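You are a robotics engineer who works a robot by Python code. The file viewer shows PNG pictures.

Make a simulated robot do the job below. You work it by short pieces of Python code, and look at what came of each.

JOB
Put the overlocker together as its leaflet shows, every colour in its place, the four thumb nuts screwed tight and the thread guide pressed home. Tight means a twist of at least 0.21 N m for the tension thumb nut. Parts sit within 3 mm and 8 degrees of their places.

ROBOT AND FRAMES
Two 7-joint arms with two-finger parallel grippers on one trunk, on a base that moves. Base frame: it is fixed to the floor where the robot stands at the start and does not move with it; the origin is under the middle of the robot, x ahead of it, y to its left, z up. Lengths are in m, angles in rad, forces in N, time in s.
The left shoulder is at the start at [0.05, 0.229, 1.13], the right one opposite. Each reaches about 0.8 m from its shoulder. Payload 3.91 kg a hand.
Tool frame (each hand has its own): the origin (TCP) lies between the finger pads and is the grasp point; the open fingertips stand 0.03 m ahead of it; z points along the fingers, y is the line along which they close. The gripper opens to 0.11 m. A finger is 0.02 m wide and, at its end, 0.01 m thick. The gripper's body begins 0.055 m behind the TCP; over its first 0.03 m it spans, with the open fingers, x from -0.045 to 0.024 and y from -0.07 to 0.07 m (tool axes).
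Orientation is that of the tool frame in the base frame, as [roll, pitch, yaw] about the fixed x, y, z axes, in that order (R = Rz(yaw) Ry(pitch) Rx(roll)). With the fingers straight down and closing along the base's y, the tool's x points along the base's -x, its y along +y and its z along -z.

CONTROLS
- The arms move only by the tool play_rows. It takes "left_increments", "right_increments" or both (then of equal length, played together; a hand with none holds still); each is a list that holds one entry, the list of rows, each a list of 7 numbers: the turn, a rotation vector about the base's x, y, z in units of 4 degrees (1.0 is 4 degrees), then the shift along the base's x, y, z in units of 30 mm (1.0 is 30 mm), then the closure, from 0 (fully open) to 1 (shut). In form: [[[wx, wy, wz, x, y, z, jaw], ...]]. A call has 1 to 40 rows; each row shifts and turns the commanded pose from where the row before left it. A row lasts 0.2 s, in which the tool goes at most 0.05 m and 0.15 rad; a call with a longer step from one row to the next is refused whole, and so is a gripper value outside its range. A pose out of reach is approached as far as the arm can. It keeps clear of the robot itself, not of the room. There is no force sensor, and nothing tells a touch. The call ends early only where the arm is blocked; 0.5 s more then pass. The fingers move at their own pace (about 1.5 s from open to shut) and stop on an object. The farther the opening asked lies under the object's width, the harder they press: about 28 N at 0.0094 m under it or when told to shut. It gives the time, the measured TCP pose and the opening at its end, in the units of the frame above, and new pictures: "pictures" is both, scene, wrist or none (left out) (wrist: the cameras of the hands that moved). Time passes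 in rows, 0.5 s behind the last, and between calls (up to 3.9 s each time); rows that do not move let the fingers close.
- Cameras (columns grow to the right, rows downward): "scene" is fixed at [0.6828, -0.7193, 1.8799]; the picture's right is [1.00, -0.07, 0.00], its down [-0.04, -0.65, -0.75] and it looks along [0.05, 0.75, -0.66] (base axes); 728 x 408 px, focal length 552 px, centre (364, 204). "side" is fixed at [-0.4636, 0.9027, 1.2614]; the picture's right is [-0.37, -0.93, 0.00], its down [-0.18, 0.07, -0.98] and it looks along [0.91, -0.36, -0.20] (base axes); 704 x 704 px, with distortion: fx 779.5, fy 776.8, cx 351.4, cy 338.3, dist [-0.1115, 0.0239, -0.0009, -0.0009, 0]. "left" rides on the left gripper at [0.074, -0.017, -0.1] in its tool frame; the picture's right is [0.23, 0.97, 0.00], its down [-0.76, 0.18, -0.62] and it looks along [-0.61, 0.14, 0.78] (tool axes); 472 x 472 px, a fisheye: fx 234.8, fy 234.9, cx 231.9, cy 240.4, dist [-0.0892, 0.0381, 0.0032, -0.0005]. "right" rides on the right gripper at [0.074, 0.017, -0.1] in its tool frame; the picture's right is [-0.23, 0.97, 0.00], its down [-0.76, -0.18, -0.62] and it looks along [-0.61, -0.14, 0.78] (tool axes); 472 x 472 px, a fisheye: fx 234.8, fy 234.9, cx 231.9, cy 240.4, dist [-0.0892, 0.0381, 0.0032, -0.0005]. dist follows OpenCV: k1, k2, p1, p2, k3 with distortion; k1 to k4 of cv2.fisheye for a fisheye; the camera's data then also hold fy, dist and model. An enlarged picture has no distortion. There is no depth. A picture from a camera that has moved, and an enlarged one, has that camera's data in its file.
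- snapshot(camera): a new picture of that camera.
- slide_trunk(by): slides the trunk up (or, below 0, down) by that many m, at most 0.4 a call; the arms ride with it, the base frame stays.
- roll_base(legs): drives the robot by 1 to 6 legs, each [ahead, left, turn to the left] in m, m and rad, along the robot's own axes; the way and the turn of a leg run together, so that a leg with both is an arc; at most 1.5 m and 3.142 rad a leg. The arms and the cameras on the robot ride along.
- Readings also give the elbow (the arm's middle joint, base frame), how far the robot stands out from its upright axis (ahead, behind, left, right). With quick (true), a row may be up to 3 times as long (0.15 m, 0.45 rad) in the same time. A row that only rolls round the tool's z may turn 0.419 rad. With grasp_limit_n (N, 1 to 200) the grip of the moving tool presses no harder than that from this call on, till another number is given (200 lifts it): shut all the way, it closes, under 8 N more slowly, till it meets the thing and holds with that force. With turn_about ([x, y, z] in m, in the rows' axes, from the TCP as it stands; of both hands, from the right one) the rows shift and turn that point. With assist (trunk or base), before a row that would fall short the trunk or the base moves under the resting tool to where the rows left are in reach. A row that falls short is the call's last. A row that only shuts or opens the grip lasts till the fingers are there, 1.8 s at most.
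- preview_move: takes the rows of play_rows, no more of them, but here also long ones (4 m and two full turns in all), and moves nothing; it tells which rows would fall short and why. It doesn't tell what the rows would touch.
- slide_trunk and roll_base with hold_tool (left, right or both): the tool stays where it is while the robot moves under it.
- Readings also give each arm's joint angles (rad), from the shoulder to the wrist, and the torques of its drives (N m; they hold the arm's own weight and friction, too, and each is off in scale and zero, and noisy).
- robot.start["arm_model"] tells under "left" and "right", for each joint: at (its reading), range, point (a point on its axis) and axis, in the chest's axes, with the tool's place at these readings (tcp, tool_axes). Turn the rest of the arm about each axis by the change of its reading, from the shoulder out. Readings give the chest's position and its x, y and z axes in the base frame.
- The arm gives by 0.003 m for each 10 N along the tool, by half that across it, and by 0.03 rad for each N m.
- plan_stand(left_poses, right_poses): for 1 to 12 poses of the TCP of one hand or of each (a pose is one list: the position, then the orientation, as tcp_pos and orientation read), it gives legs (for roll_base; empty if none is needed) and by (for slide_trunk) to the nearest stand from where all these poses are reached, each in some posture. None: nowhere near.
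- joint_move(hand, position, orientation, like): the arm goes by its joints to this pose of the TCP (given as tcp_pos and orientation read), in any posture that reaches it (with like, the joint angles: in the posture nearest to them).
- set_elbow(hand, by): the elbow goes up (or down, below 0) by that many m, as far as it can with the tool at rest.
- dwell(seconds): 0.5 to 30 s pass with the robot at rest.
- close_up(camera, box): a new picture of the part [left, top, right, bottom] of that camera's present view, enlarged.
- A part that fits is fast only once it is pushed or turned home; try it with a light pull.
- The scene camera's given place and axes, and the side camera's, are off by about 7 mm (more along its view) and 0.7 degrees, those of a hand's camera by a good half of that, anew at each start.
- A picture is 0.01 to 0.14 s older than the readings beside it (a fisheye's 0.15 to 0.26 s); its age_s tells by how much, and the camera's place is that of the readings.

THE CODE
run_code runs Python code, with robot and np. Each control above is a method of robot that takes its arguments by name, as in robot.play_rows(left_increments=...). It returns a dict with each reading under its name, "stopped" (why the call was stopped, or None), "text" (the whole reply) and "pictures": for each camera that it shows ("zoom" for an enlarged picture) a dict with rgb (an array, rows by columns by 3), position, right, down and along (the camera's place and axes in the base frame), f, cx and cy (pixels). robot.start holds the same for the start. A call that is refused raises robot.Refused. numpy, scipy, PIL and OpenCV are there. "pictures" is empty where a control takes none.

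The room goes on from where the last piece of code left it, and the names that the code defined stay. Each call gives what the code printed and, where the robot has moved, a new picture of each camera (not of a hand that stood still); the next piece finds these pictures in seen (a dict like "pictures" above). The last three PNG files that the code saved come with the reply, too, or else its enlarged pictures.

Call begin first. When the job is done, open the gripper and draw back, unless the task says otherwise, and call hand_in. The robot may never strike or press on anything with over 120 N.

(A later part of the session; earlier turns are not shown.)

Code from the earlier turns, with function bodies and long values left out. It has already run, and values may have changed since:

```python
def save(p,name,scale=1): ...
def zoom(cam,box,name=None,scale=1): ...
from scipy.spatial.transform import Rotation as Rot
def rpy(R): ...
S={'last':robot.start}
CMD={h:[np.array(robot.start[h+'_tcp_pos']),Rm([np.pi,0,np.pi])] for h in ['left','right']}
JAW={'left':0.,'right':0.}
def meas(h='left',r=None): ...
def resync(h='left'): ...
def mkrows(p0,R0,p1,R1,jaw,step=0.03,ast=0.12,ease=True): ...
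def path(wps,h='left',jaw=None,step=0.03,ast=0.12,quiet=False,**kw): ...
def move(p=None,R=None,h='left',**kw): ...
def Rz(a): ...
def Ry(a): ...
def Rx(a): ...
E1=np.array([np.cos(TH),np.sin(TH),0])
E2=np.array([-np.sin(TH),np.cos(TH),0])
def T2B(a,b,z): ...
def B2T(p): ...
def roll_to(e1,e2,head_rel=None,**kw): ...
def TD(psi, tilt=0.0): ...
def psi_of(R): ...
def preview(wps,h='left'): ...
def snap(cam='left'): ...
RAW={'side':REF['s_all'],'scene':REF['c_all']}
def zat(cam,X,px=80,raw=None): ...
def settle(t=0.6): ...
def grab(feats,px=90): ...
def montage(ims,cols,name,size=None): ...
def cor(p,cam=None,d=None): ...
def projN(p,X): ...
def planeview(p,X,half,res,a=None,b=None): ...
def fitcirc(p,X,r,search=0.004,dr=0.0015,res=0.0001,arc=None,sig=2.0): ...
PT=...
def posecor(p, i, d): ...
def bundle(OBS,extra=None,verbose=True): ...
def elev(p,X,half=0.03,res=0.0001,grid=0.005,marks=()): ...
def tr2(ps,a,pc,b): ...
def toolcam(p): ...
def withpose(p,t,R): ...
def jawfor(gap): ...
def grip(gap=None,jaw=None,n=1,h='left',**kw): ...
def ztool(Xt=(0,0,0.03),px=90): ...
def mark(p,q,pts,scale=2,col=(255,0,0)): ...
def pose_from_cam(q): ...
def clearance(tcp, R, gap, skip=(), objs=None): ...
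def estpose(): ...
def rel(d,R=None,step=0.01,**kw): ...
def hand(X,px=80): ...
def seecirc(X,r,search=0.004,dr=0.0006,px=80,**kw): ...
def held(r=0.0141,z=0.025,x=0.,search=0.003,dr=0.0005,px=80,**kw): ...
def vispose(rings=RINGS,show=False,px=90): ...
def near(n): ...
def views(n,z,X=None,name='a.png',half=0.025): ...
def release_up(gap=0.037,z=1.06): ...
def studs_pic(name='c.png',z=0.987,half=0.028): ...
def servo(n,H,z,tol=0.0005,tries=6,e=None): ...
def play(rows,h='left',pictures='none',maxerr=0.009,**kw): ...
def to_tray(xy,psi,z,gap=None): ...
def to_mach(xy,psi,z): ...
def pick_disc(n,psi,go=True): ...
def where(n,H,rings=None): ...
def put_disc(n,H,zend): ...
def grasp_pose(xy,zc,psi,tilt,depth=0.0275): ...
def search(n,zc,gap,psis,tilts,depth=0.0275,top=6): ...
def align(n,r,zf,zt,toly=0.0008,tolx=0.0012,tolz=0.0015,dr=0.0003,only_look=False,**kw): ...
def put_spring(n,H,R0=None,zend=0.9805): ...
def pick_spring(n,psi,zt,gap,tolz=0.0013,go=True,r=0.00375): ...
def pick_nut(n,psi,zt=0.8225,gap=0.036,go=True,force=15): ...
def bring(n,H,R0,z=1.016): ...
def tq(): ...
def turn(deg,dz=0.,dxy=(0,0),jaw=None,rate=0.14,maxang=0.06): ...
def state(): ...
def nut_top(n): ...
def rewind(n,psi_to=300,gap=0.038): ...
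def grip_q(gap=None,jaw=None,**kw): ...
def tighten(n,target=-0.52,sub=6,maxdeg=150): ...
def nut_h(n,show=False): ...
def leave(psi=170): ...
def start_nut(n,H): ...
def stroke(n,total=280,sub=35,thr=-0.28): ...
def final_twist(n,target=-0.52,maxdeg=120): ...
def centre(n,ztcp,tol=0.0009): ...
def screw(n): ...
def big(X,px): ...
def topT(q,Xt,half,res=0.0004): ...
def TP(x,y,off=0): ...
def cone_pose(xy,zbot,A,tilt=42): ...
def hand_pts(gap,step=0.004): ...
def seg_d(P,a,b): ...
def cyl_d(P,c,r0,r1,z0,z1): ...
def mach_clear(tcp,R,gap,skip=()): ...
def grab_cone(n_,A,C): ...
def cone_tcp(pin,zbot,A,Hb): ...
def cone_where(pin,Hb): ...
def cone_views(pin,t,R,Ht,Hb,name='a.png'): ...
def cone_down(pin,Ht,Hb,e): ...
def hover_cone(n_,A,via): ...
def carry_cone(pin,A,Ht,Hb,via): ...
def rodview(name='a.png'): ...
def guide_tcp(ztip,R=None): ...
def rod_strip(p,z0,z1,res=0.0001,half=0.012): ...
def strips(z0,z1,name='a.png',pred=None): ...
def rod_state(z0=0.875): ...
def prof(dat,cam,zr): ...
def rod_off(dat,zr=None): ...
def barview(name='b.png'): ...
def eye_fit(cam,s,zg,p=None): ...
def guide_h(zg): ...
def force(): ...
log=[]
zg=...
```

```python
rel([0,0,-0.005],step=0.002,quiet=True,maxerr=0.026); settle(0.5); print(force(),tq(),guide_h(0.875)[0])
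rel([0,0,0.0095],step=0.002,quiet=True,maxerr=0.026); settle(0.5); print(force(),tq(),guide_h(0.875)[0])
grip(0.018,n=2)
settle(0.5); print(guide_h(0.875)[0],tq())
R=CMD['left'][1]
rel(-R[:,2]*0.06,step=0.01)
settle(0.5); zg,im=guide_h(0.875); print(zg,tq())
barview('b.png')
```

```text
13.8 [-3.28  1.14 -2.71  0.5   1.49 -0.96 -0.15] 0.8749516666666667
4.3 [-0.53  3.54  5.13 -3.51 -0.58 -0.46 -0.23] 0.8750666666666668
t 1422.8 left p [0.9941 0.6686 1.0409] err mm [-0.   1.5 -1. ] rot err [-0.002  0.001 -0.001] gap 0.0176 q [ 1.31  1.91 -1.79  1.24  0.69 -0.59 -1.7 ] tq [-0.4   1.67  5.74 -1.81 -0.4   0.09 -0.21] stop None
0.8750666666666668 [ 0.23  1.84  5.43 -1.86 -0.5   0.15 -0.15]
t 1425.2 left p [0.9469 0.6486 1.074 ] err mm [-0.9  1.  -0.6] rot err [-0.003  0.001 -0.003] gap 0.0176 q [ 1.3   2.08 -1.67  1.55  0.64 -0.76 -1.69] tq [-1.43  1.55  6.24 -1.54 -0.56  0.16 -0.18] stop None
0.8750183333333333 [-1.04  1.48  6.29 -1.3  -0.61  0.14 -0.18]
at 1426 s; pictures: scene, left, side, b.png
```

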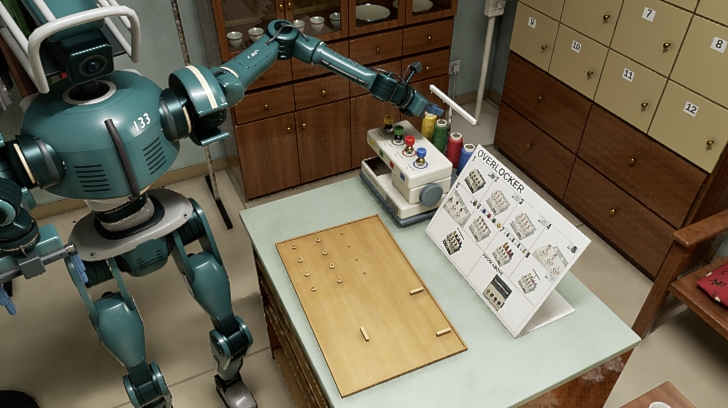

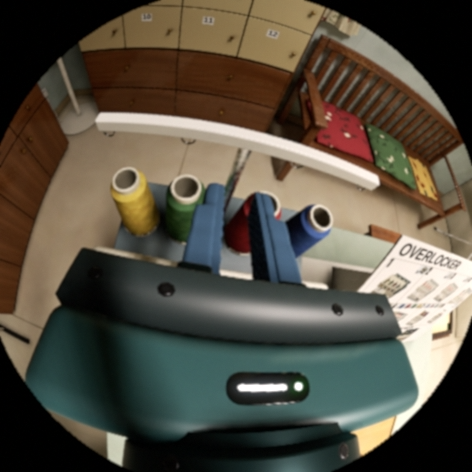

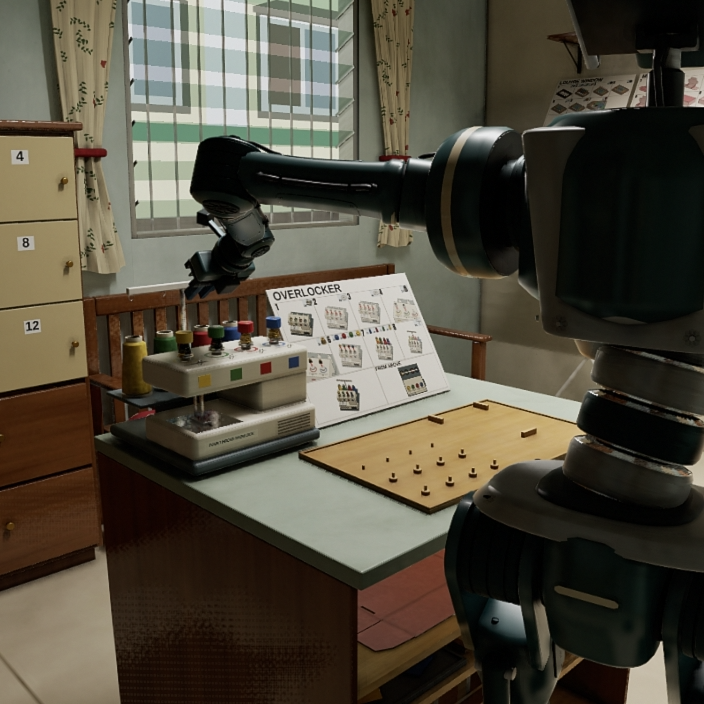

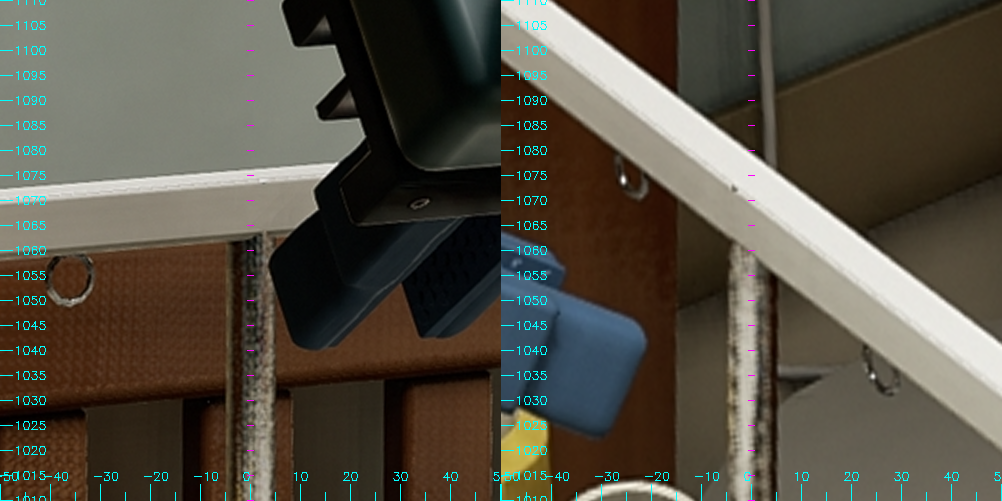

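```python
t,Rr=estpose(); print(B2T(t),B2T(meas()[0]),B2T(CMD['left'][0]))
Rp=TD(0.4,-50)
pA=T2B(1.135,0.2375,1.125); pB=T2B(1.1914-0.0162,0.2375,1.125); pC=T2B(1.1914-0.0162,0.2375,1.109); pD=T2B(1.1914-0.0162,0.2375,1.07)
print(preview([(pA,Rp),(pB,Rp),(pC,Rp),(pD,Rp)]))
```

```text
[1.1228 0.2387 1.0731] [1.1227 0.2388 1.0737] [1.123  0.2375 1.0746]
every row is in reach
{'stopped': None, 'text': 'every row is in reach', 'every row is in reach': '', 'pictures': {}}
at 1426 s; pictures: scene, side
```

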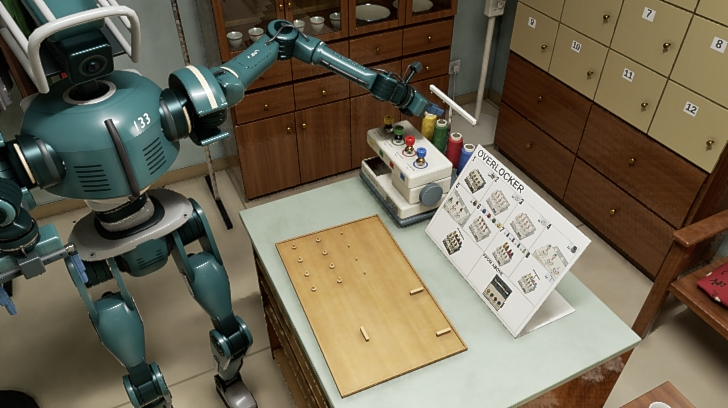

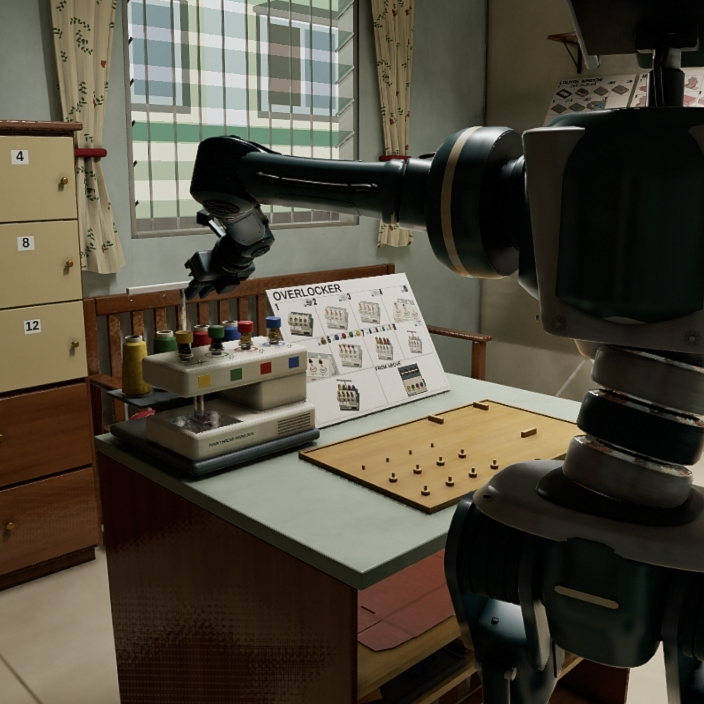

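```python
move(pA,Rp,step=0.015)
grip(jaw=1.0,n=1)
path([(pB,Rp,0.01),(T2B(1.1914-0.0162,0.2365,1.106),Rp,0.005)])
settle(0.6); t,Rr=estpose(); print(B2T(t),B2T(meas()[0]),tq())
c=np.r_[PT['sock'][:2],1.078]; ps=zat('side',c,117); pc=zat('scene',c,121)
montage([elev(ps,c,0.035,0.0001),elev(pc,c,0.035,0.0001)],2,'b.png')
```

```text
t 1426.9 left p [0.9589 0.6534 1.1235] err mm [ 0.   1.3 -1.5] rot err [-0.003 -0.001 -0.006] gap 0.0176 q [ 1.21  2.07 -1.46  1.44  1.   -0.83 -2.04] tq [-1.18  3.94  6.27 -1.59 -0.48  0.32 -0.2 ] stop None
t 1427.7 left p [0.9589 0.6536 1.1234] err mm [ 0.   1.5 -1.6] rot err [-0.003 -0.001 -0.006] gap 0.0 q [ 1.21  2.07 -1.46  1.44  1.   -0.83 -2.04] tq [-0.64  3.64  6.34 -1.43 -0.56  0.38 -0.15] stop None
t 1430.2 left p [0.9955 0.6667 1.1065] err mm [-0.9  0.2  0.5] rot err [-0.002  0.001 -0.003] gap 0.0 q [ 1.22  1.94 -1.5   1.2   1.07 -0.74 -2.14] tq [-0.29  3.41  5.78 -1.54 -0.47  0.5  -0.15] stop None
[1.1751 0.2374 1.1058] [1.1744 0.237  1.1065] [ 0.33  4.01  5.88 -1.52 -0.46  0.45 -0.17]
at 1431 s; pictures: scene, left, side, b.png
```

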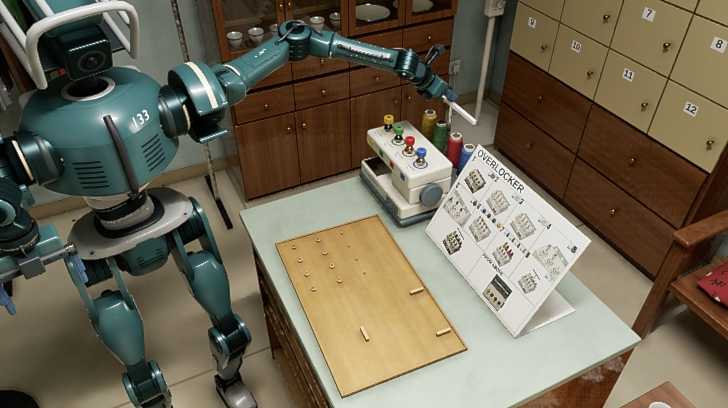

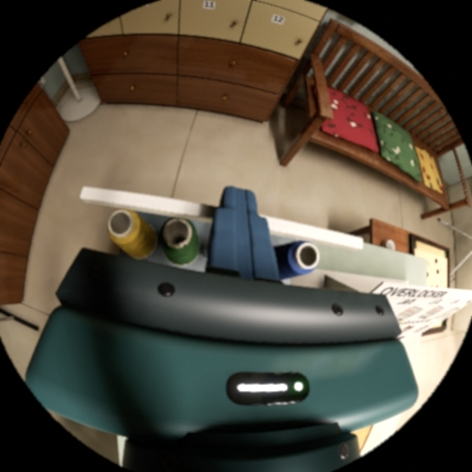

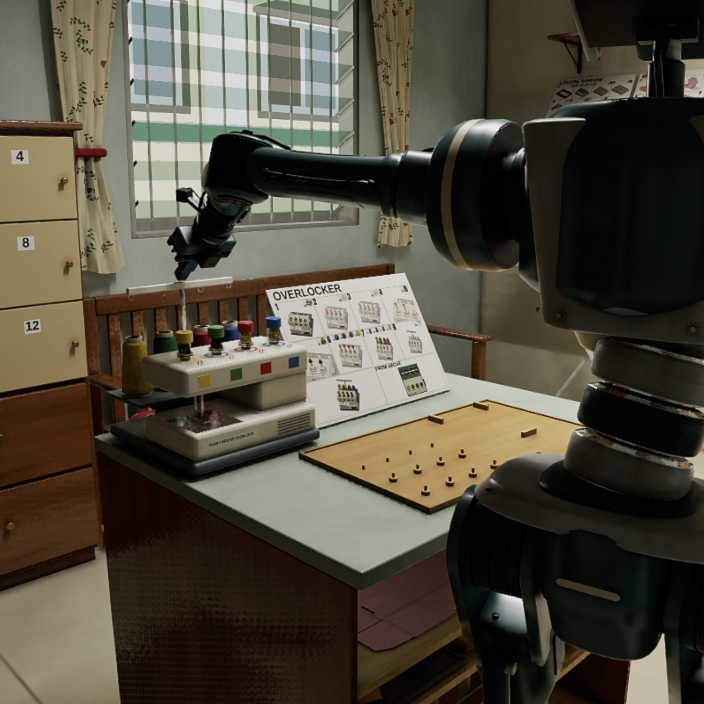

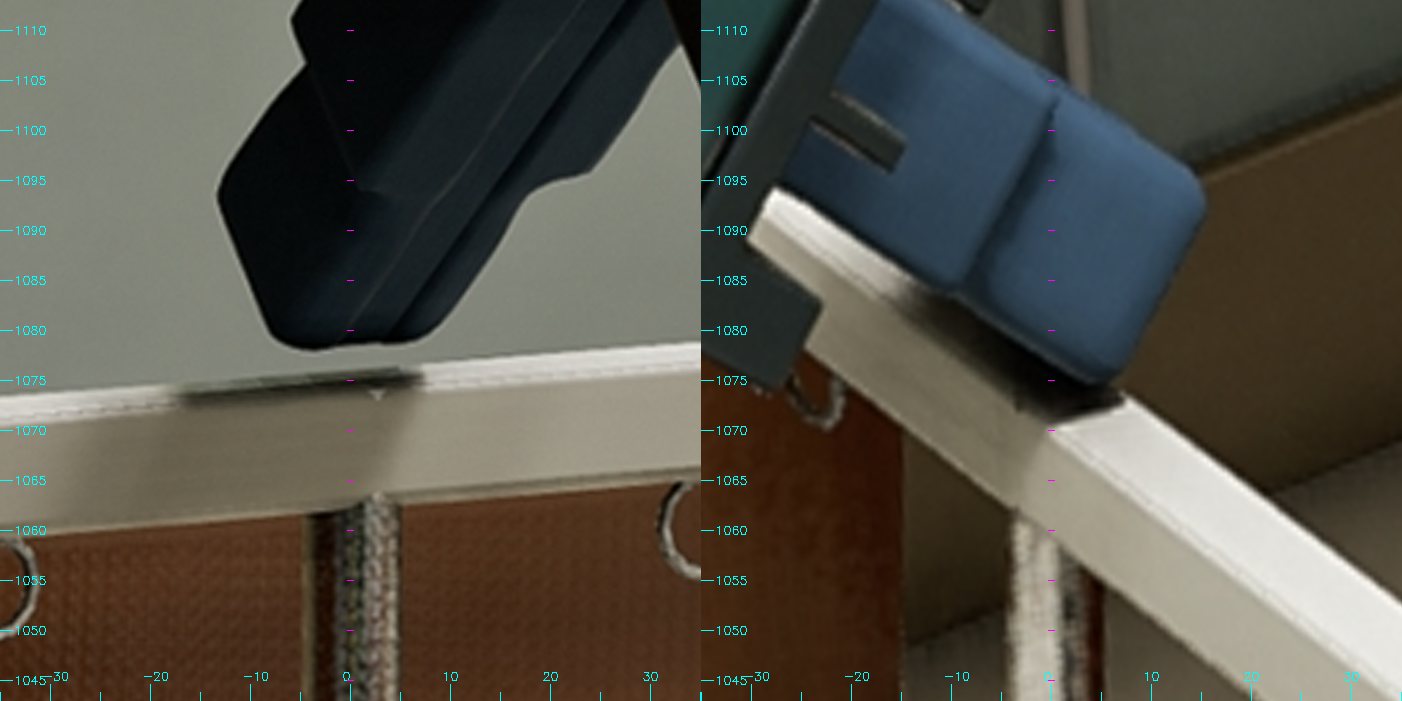

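```python
def play(rows,h='left',pictures='none',maxerr=0.009,maxang=0.06,**kw):
    for i in range(0,len(rows),40):
        ch=[[float(x) for x in r] for r in rows[i:i+40]]
        r=robot.play_rows(**{h+'_increments':[ch]},**({'pictures':pictures} if pictures!='none' else {}),**kw)
        S['last']=r
        ta=np.array(kw.get('turn_about',[0,0,0]),float)
        for row in ch:
            dR=Rot.from_rotvec(np.array(row[:3])*np.radians(4)).as_matrix()
            CMD[h][0]=CMD[h][0]+np.array(row[3:6])*0.03+ta-dR@ta; ta=dR@ta; CMD[h][1]=dR@CMD[h][1]; JAW[h]=row[6]
        p,R=meas(h); ang=np.linalg.norm(Rot.from_matrix(R@CMD[h][1].T).as_rotvec())
        if r['stopped'] or np.linalg.norm(p-CMD[h][0])>maxerr or ang>maxang:
            print('SHORT/STOPPED',p-CMD[h][0],ang,r['text']); resync(h); raise RuntimeError('stopped')
    return r
tq0=tq().copy(); log=[]
for k in range(8):
    rel([0,0,-0.003],step=0.0015,quiet=True,maxerr=0.035,maxang=0.12)
    settle(0.5)
    p,R=meas(); zg,im=guide_h(0.875); F=(tq0[2]-tq()[2])/0.6
    tipT=B2T(p+R@np.array([-0.007,0,0.027]))
    print(k,'cmd z',round(CMD['left'][0][2],4),'corner',np.round(tipT,4),'tip',round(zg,4),'F~',round(F,1),tq())
    log.append(im)
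    if F>33 or abs(tipT[0]-1.1914)>0.003: break
ps=zat('side',c,117); pc=zat('scene',c,121)
montage([elev(ps,c,0.035,0.0001),elev(pc,c,0.035,0.0001)],2,'b.png'); montage(log,4,'a.png')
```

```text
0 cmd z 1.103 corner [1.1895 0.2369 1.0797] tip 0.875 F~ 1.8 [-0.39  3.62  4.78 -1.06 -0.24  0.22 -0.15]
1 cmd z 1.1 corner [1.1911 0.239  1.0809] tip 0.875 F~ 5.2 [-1.18  2.33  2.79 -0.56  0.26 -0.28 -0.17]
2 cmd z 1.097 corner [1.1909 0.2393 1.0808] tip 0.875 F~ 8.2 [-1.89  0.78  0.96  0.19  0.73 -0.66 -0.16]
3 cmd z 1.094 corner [1.1882 0.2397 1.0806] tip 0.875 F~ 11.8 [-2.62 -0.1  -1.17  0.75  1.22 -1.22 -0.15]
at 1436 s; pictures: scene, left, side, b.png, a.png
```

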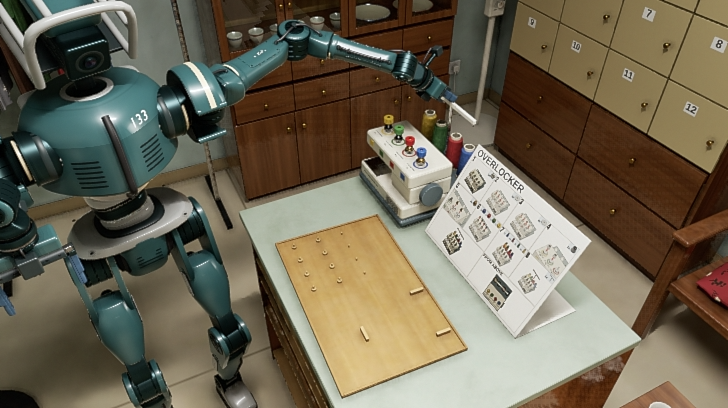

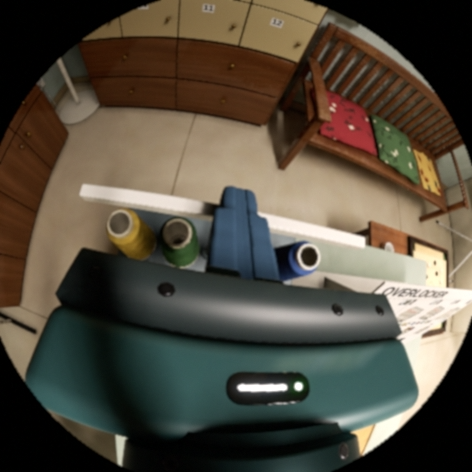

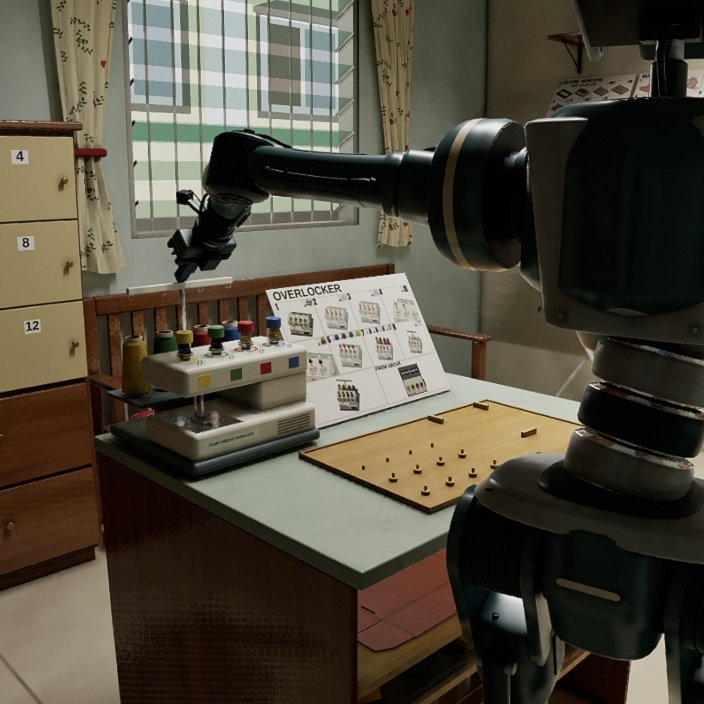

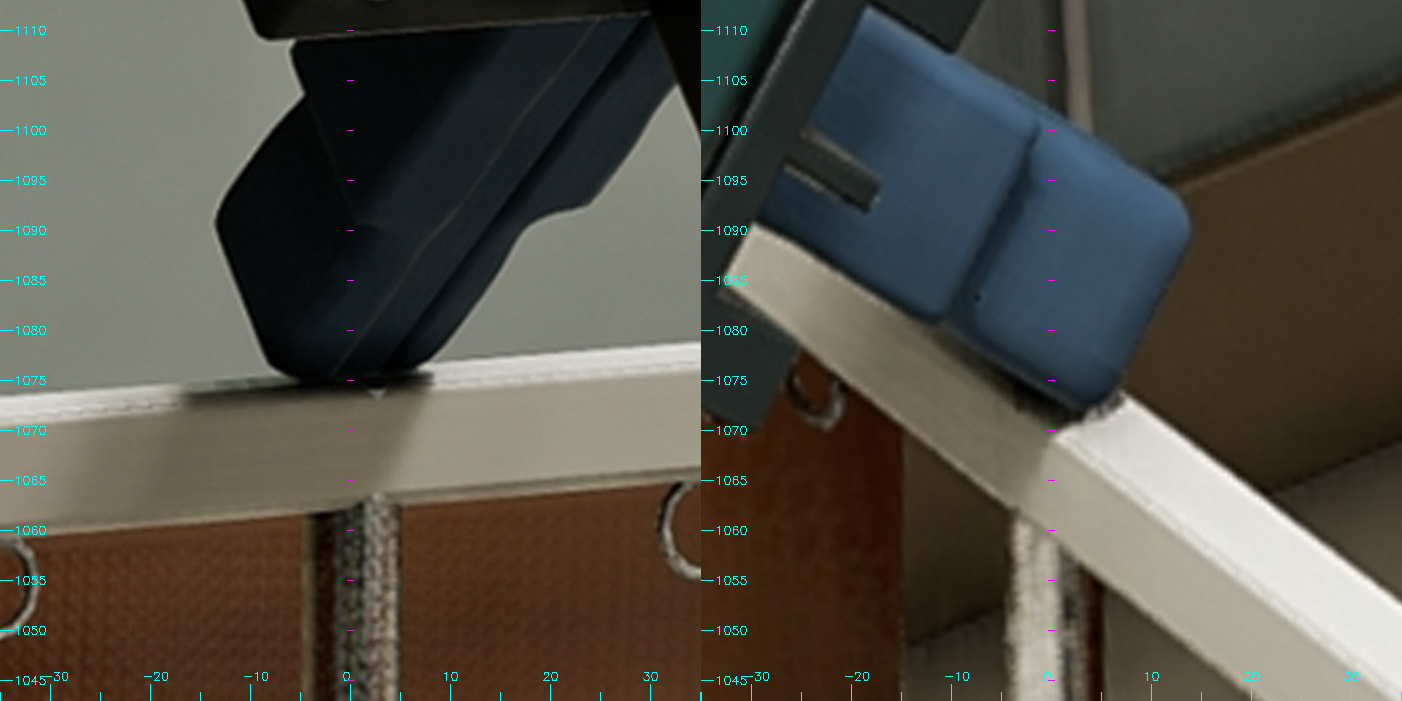

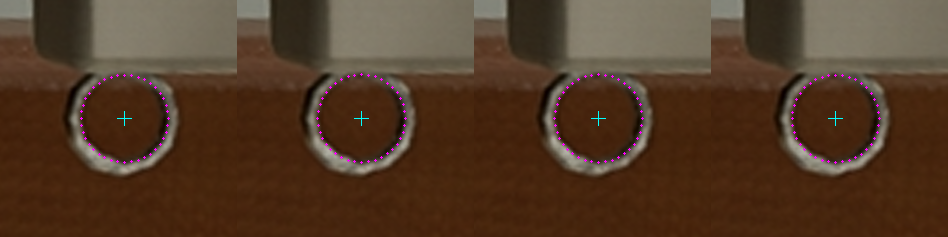

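```python
am=robot.start['arm_model']['left']
print(am if len(str(am))<2500 else str(am)[:2500])
print({k:v for k,v in S['last'].items() if k not in('text','pictures') and not k.startswith('right')})
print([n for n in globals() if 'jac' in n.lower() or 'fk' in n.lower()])
```

```text
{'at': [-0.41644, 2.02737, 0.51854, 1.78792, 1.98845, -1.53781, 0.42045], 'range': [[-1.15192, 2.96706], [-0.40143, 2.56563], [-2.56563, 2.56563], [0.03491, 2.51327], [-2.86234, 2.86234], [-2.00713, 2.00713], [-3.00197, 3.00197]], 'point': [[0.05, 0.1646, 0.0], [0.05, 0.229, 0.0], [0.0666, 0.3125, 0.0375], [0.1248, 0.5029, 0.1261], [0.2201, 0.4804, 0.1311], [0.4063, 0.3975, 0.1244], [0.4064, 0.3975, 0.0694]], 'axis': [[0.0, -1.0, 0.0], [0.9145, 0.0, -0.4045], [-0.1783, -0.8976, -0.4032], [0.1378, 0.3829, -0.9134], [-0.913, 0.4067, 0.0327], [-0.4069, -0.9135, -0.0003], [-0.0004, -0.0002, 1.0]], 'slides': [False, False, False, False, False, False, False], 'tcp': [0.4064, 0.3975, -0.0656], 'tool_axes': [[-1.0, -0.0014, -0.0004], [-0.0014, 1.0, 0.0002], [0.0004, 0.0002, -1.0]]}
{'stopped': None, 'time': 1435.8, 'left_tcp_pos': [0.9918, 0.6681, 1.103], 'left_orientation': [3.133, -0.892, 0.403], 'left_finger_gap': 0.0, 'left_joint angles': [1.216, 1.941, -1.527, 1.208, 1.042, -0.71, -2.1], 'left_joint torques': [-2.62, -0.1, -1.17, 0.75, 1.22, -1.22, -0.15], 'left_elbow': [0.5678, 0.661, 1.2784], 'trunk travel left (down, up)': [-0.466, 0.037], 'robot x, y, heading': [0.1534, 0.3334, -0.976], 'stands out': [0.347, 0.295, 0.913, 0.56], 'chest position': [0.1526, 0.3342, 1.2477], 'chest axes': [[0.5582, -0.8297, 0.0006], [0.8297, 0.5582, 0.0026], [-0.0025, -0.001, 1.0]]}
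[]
at 1436 s; pictures: none, as the robot has not moved
```

```python
def jac(pt,r=None):
    r=r or S['last']; q=np.array(r['left_joint angles']); Cx=np.array(r['chest axes']).T; cp=np.array(r['chest position'])
    R=np.eye(3); t=np.zeros(3); ax=[];ps=[]
    for i in range(7):
        a=R@np.array(am['axis'][i]); p=R@np.array(am['point'][i])+t; a/=np.linalg.norm(a)
        ax.append(Cx@a); ps.append(Cx@p+cp)
        dR=Rot.from_rotvec(a*(q[i]-am['at'][i])).as_matrix(); R=dR@R; t=dR@(t-p)+p
    tcp=Cx@(R@np.array(am['tcp'])+t)+cp
    return np.array([np.cross(a,pt-p) for a,p in zip(ax,ps)]),tcp
def cforce(t0,tqv=None):
    p,R=meas(); pt=p+R@np.array([-0.009,0,0.029]); J,tcp=jac(pt)
    d=(tq() if tqv is None else np.array(tqv))-t0; w=np.array([1,1,1,1,2,2,2.])
    F=np.linalg.lstsq(J*w[:,None],d*w,rcond=None)[0]
    return np.round([F@E1,F@E2,F[2]],1), np.round(d-J@F,2)
print(jac(meas()[0])[1],meas()[0])
for tv in [[-0.39,3.62,4.78,-1.06,-0.24,0.22,-0.15],[-1.18,2.33,2.79,-0.56,0.26,-0.28,-0.17],[-1.89,0.78,0.96,0.19,0.73,-0.66,-0.16],None]: print(cforce(tq0,tv))
```

```text
[0.9951 0.6685 1.1023] [0.9918 0.6681 1.103 ]
(array([-0.4,  0.3, -2.7]), array([-0.26,  0.09, -0.01,  0.15, -0.04,  0.08,  0.02]))
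(array([-0.1,  0.4, -8.4]), array([-0.23,  0.03,  0.04,  0.08, -0.03,  0.04, -0.  ]))
(array([  0.2,  -0. , -13.8]), array([-0.23, -0.01,  0.06,  0.08, -0.06,  0.  , -0.  ]))
(array([ -0.5,   0.5, -19. ]), array([-0.1 ,  0.02, -0.01,  0.09, -0.06,  0.02,  0.01]))
at 1436 s; pictures: none, as the robot has not moved
```

```python
log=[]
for k in range(4):
    rel(np.array([0,0,-0.003])+E1*0.0002,step=0.0015,quiet=True,maxerr=0.035,maxang=0.12)
    settle(0.5)
    p,R=meas(); zg,im=guide_h(0.875); F,res=cforce(tq0)
    t,Rr=estpose(); tipT=B2T(t+Rr@np.array([-0.007,0,0.027]))
    print(k,'cmd z',round(CMD['left'][0][2],4),'corner',np.round(tipT,4),'tip',round(zg,4),'F',F,tq())
    log.append(im)
    if -F[2]>38 or np.hypot(F[0],F[1])>4 or abs(tipT[0]-1.1914)>0.0035: break
ps=zat('side',c,117); pc=zat('scene',c,121)
montage([elev(ps,c,0.035,0.0001),elev(pc,c,0.035,0.0001)],2,'b.png'); montage(log,4,'a.png')
```

```text
0 cmd z 1.091 corner [1.1898 0.2383 1.0794] tip 0.875 F [  0.7   0.1 -24.1] [-3.37 -1.57 -2.83  1.34  1.65 -1.53 -0.17]
1 cmd z 1.088 corner [1.1901 0.2386 1.0792] tip 0.875 F [ -0.6   0.4 -30.8] [-4.33 -2.95 -5.6   2.4   2.32 -2.2  -0.14]
2 cmd z 1.085 corner [1.1895 0.2385 1.0789] tip 0.875 F [ -1.    0.5 -33.9] [-4.79 -3.73 -6.78  2.87  2.64 -2.49 -0.16]
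3 cmd z 1.082 corner [1.1899 0.2389 1.0798] tip 0.875 F [  0.1   0.3 -40.5] [-5.67 -5.37 -9.05  3.67  3.14 -2.86 -0.14]
at 1442 s; pictures: scene, side, b.png, a.png
```

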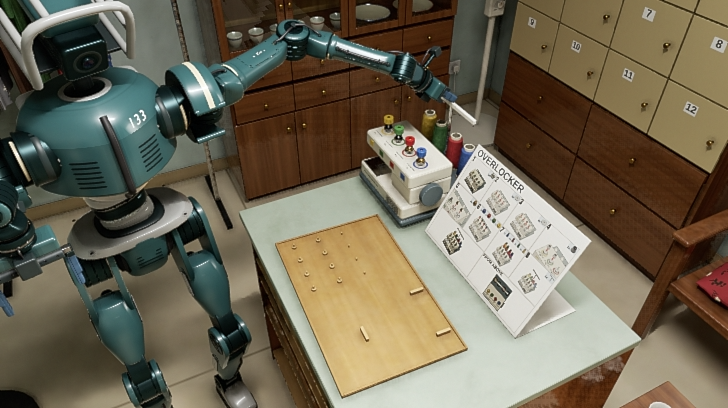

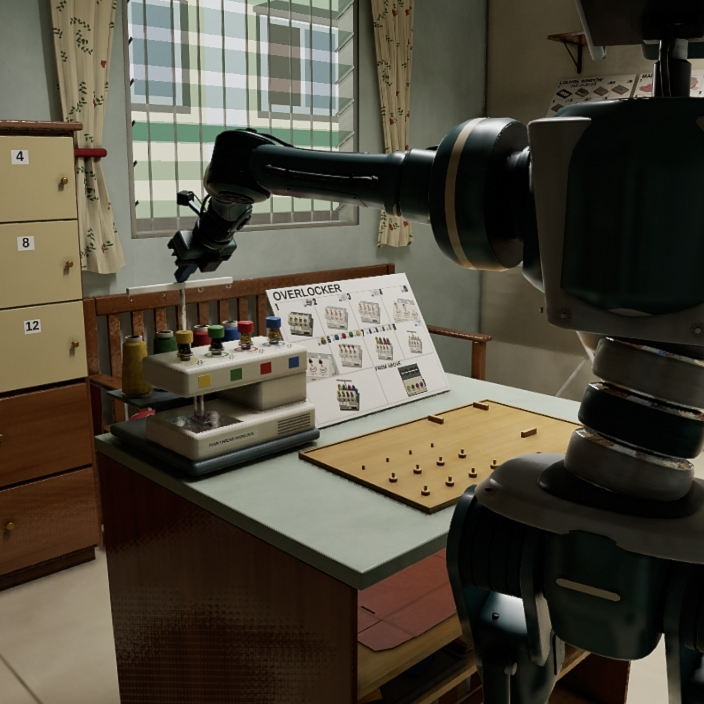

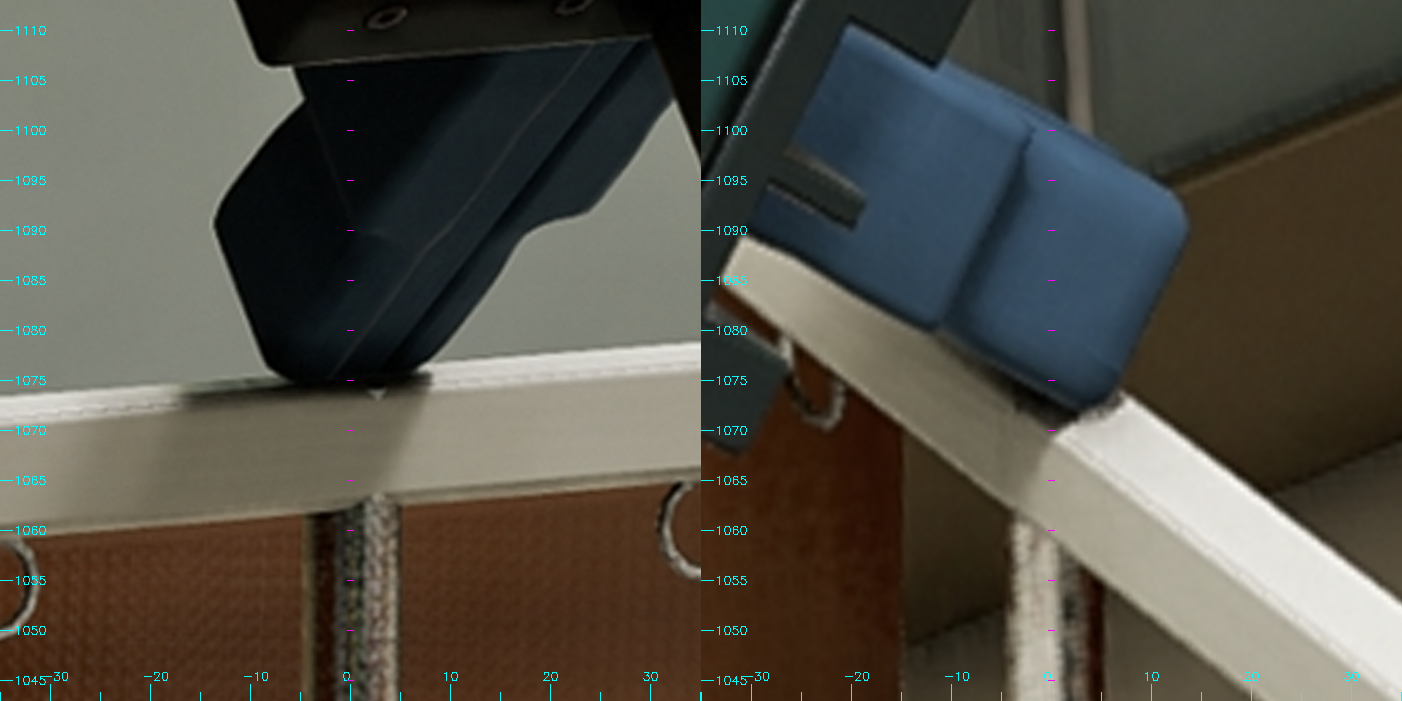

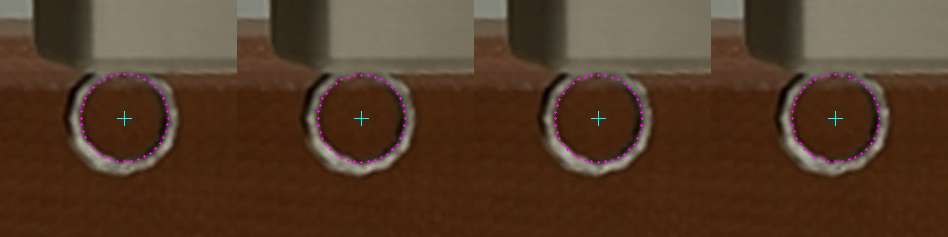

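```python
rel(np.array([0,0,0.012])-E1*0.0006,step=0.002,quiet=True,maxerr=0.035,maxang=0.12)
rel([0,0,0.014],step=0.002,quiet=True,maxerr=0.035,maxang=0.12)
rel([0,0,0.04],step=0.01)
move(T2B(1.09,0.2375,1.19),TD(0,-25),step=0.02)
grip(jaw=0.0,n=1)
settle(0.6); print(guide_h(0.875)[0])
save(RAW['left'],'c.png',2)
```

```text
t 1446.9 left p [0.9967 0.6677 1.1466] err mm [ 0.1  1.1 -1.4] rot err [-0.003 -0.001 -0.006] gap 0.0 q [ 1.21  1.96 -1.35  1.2   1.11 -0.85 -2.26] tq [-0.36  3.55  5.89 -1.38 -0.52  0.63 -0.16] stop None
t 1448.6 left p [0.9172 0.6351 1.1892] err mm [-0.1  0.2 -0.8] rot err [ 0.003 -0.001 -0.002] gap 0.0 q [ 1.21  2.   -1.06  1.25  1.39 -1.44 -2.48] tq [ 0.1   4.05  5.62 -0.09 -0.24  0.32 -0.13] stop None
t 1450.3 left p [0.9176 0.6351 1.1894] err mm [ 0.3  0.2 -0.6] rot err [ 0.003 -0.001 -0.002] gap 0.1101 q [ 1.2   2.   -1.06  1.25  1.39 -1.44 -2.48] tq [-0.31  3.84  5.85 -0.3  -0.28  0.4  -0.16] stop None
0.874985
at 1451 s; pictures: scene, right, left, side, c.png
```

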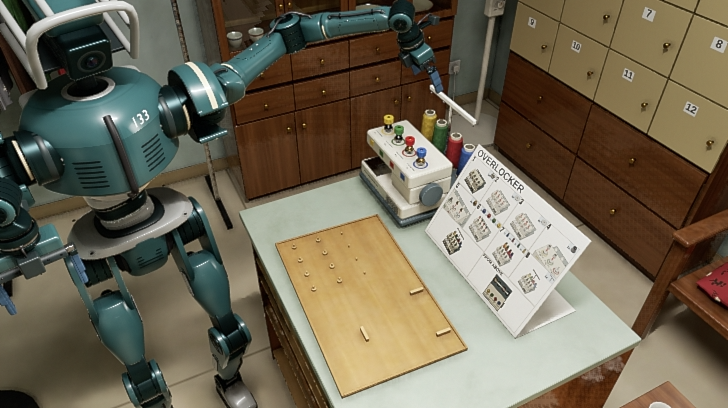

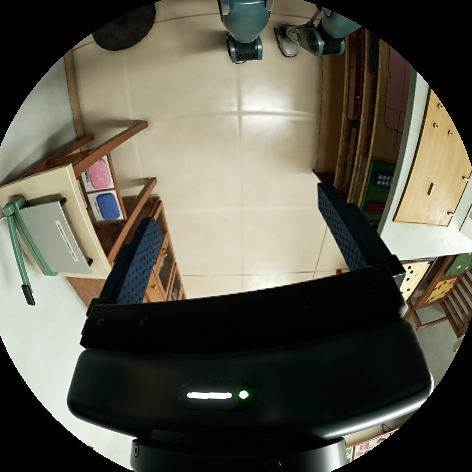

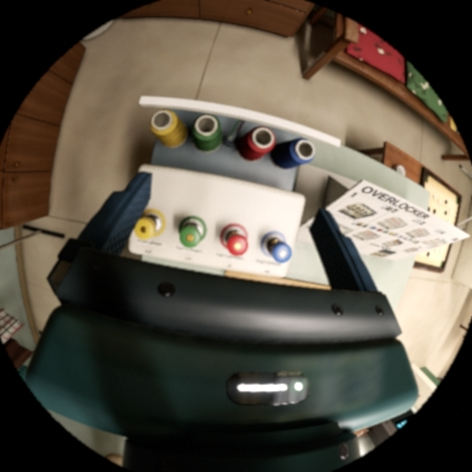

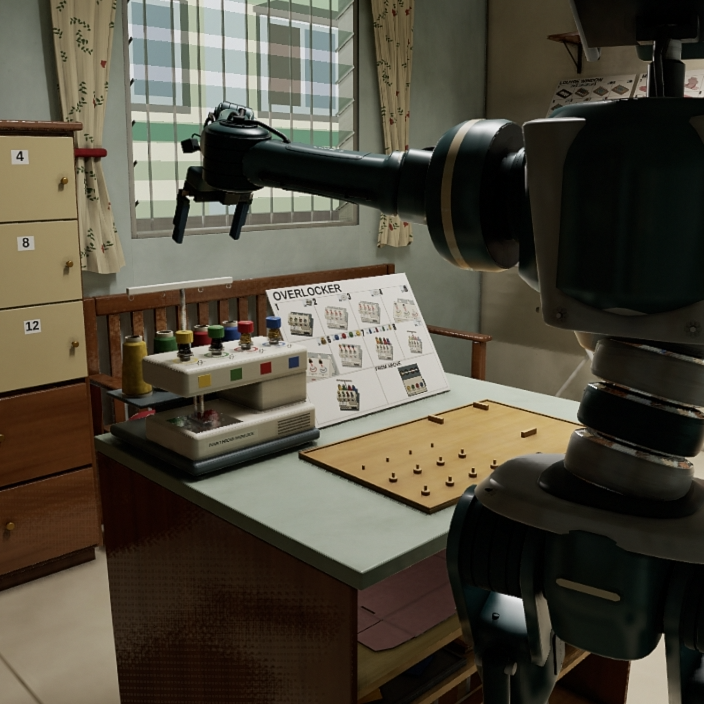

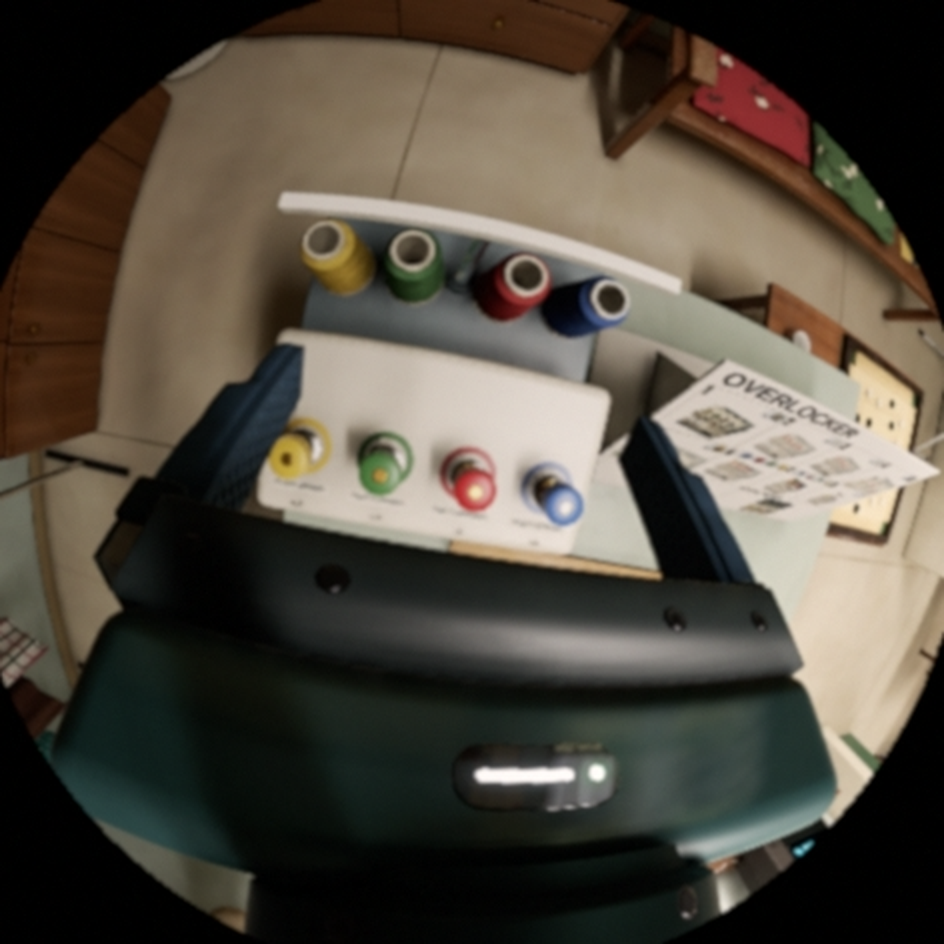

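```python
wp=[(T2B(0.90,0.20,1.19),TD(0,-10),0.02)]
print(preview(wp)['text'])
path(wp)
settle(1.0)
C1,im1,_=eye_fit('side',0.108,0.875+0.1826); C2,im2,_=eye_fit('side',-0.108,0.875+0.1826)
print('eyes',B2T(C1),B2T(C2))
p1=zoom('side',[105,255,325,475]); p2=zoom('scene',[330,75,530,187]); p3=zoom('side',[392,358,434,400])
montage([p1,p3],2,'a.png'); save(p2,'b.png',1.5)
p4=zoom('side',[168,300,293,425]); save(p4,'c.png',1.5)
print(S['last']['right_finger_gap'],S['last']['left_finger_gap'])
```

```text
every row is in reach
every row is in reach
t 1453.7 left p [0.7559 0.5289 1.1899] err mm [ 0.   1.  -0.1] rot err [-0.001 -0.003 -0.   ] gap 0.1101 q [ 1.26  2.22 -1.02  1.89  1.69 -1.7  -2.04] tq [-2.03  1.17  5.91 -1.72 -0.16  0.06 -0.21] stop None
eyes [1.1907 0.3449 1.0576] [1.1922 0.129  1.0577]
0.1098 0.1101
at 1455 s; pictures: scene, left, side, a.png, b.png, c.png
```

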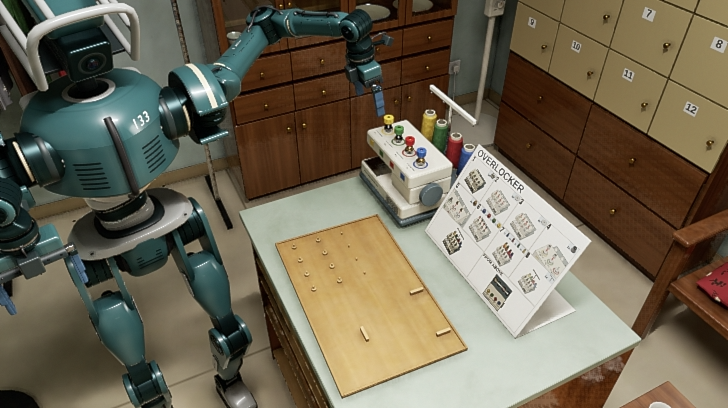

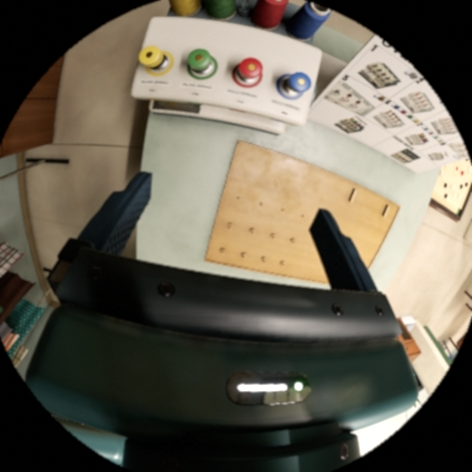

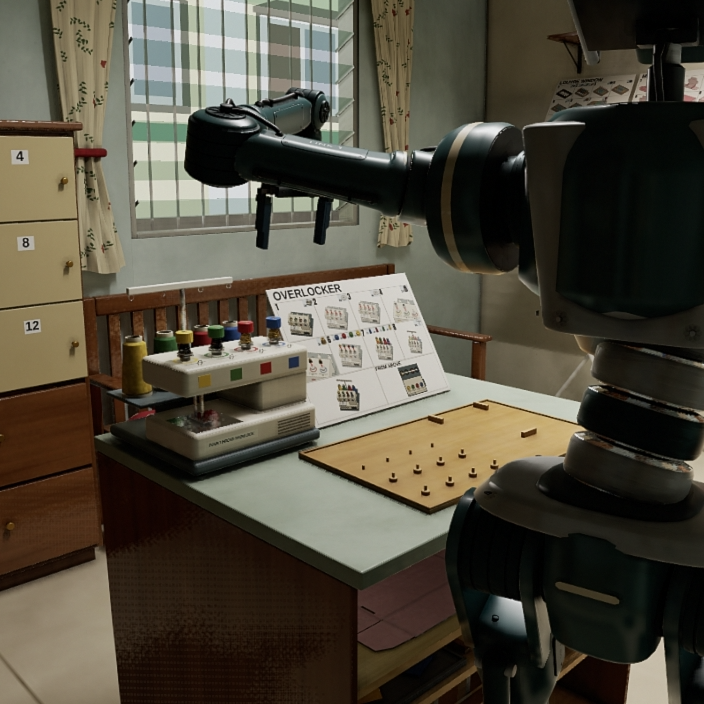

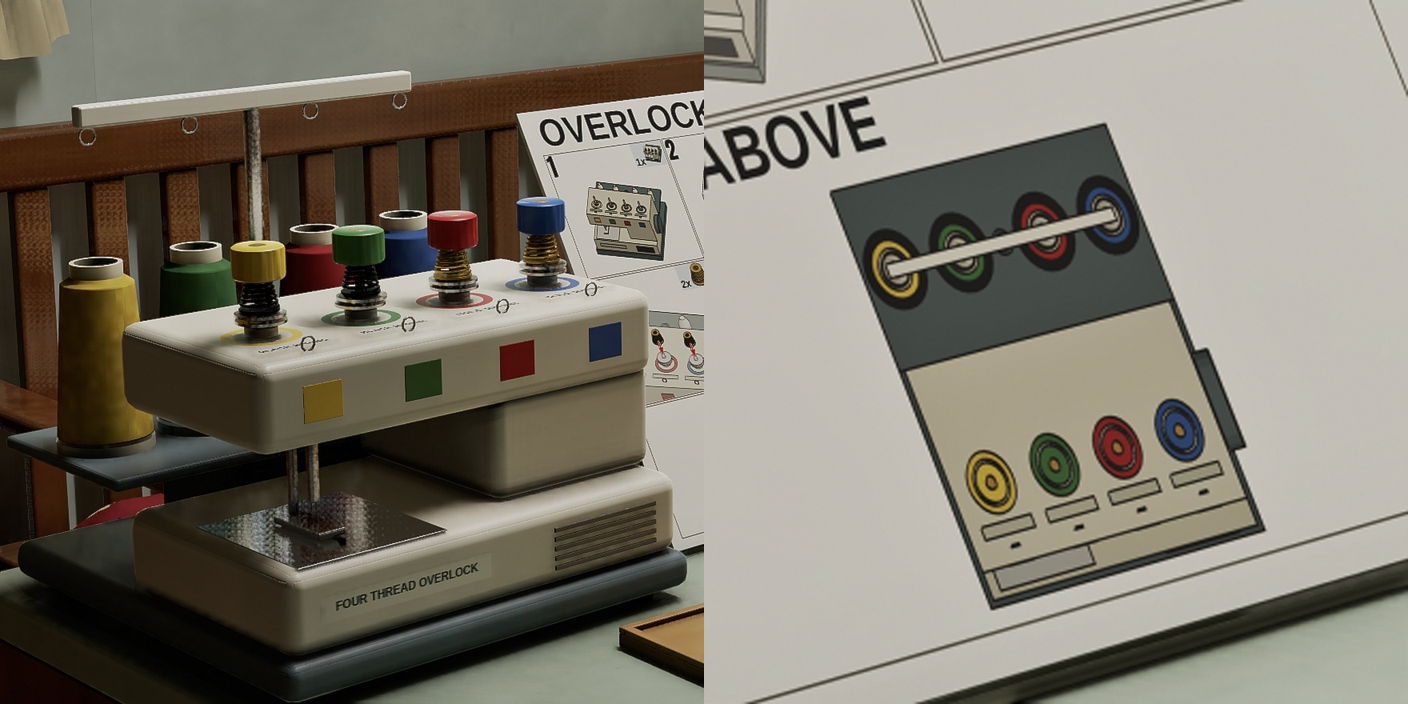

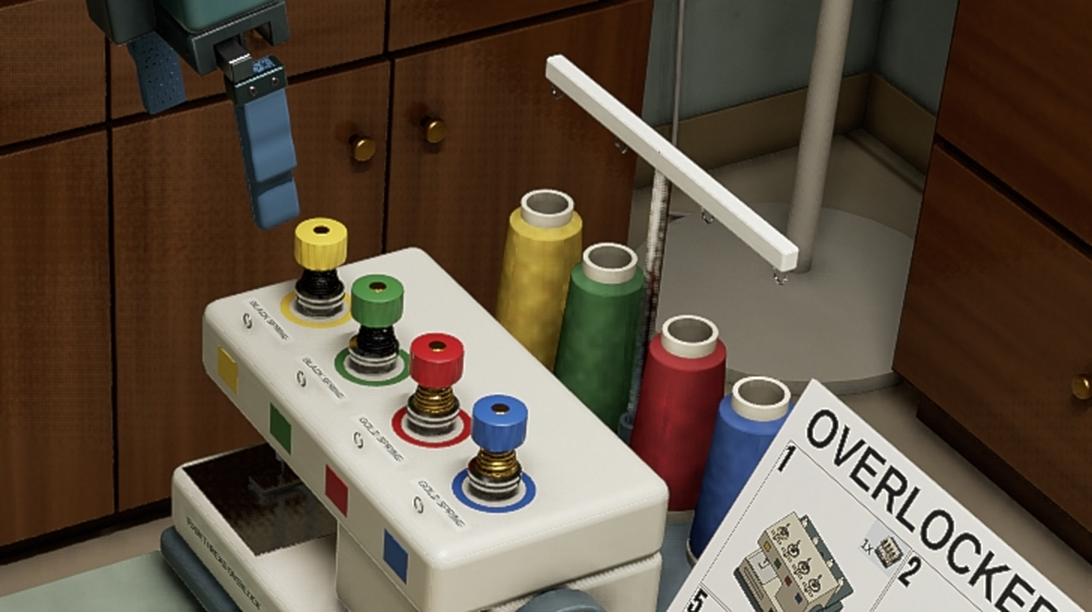

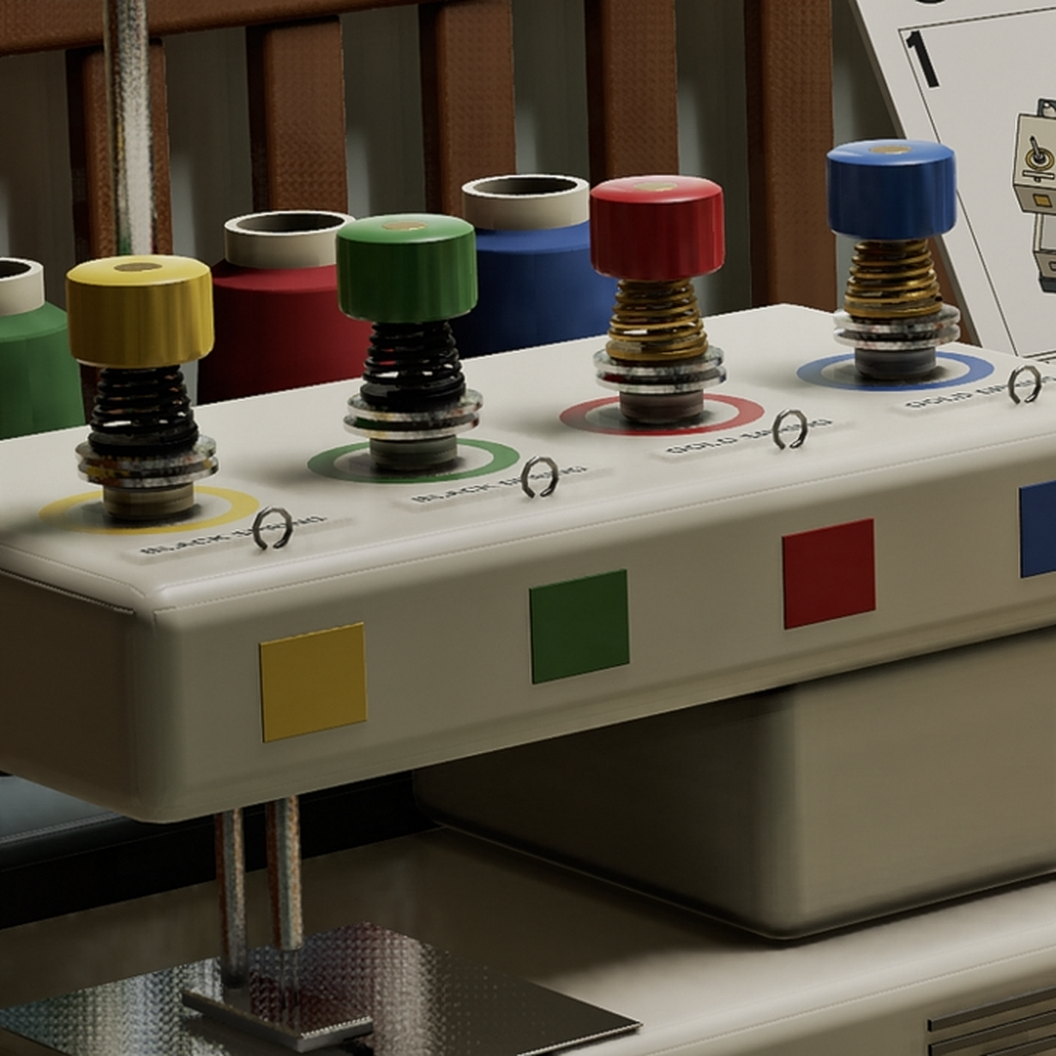

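Request:
hand_in()

```text
Handed in.
```

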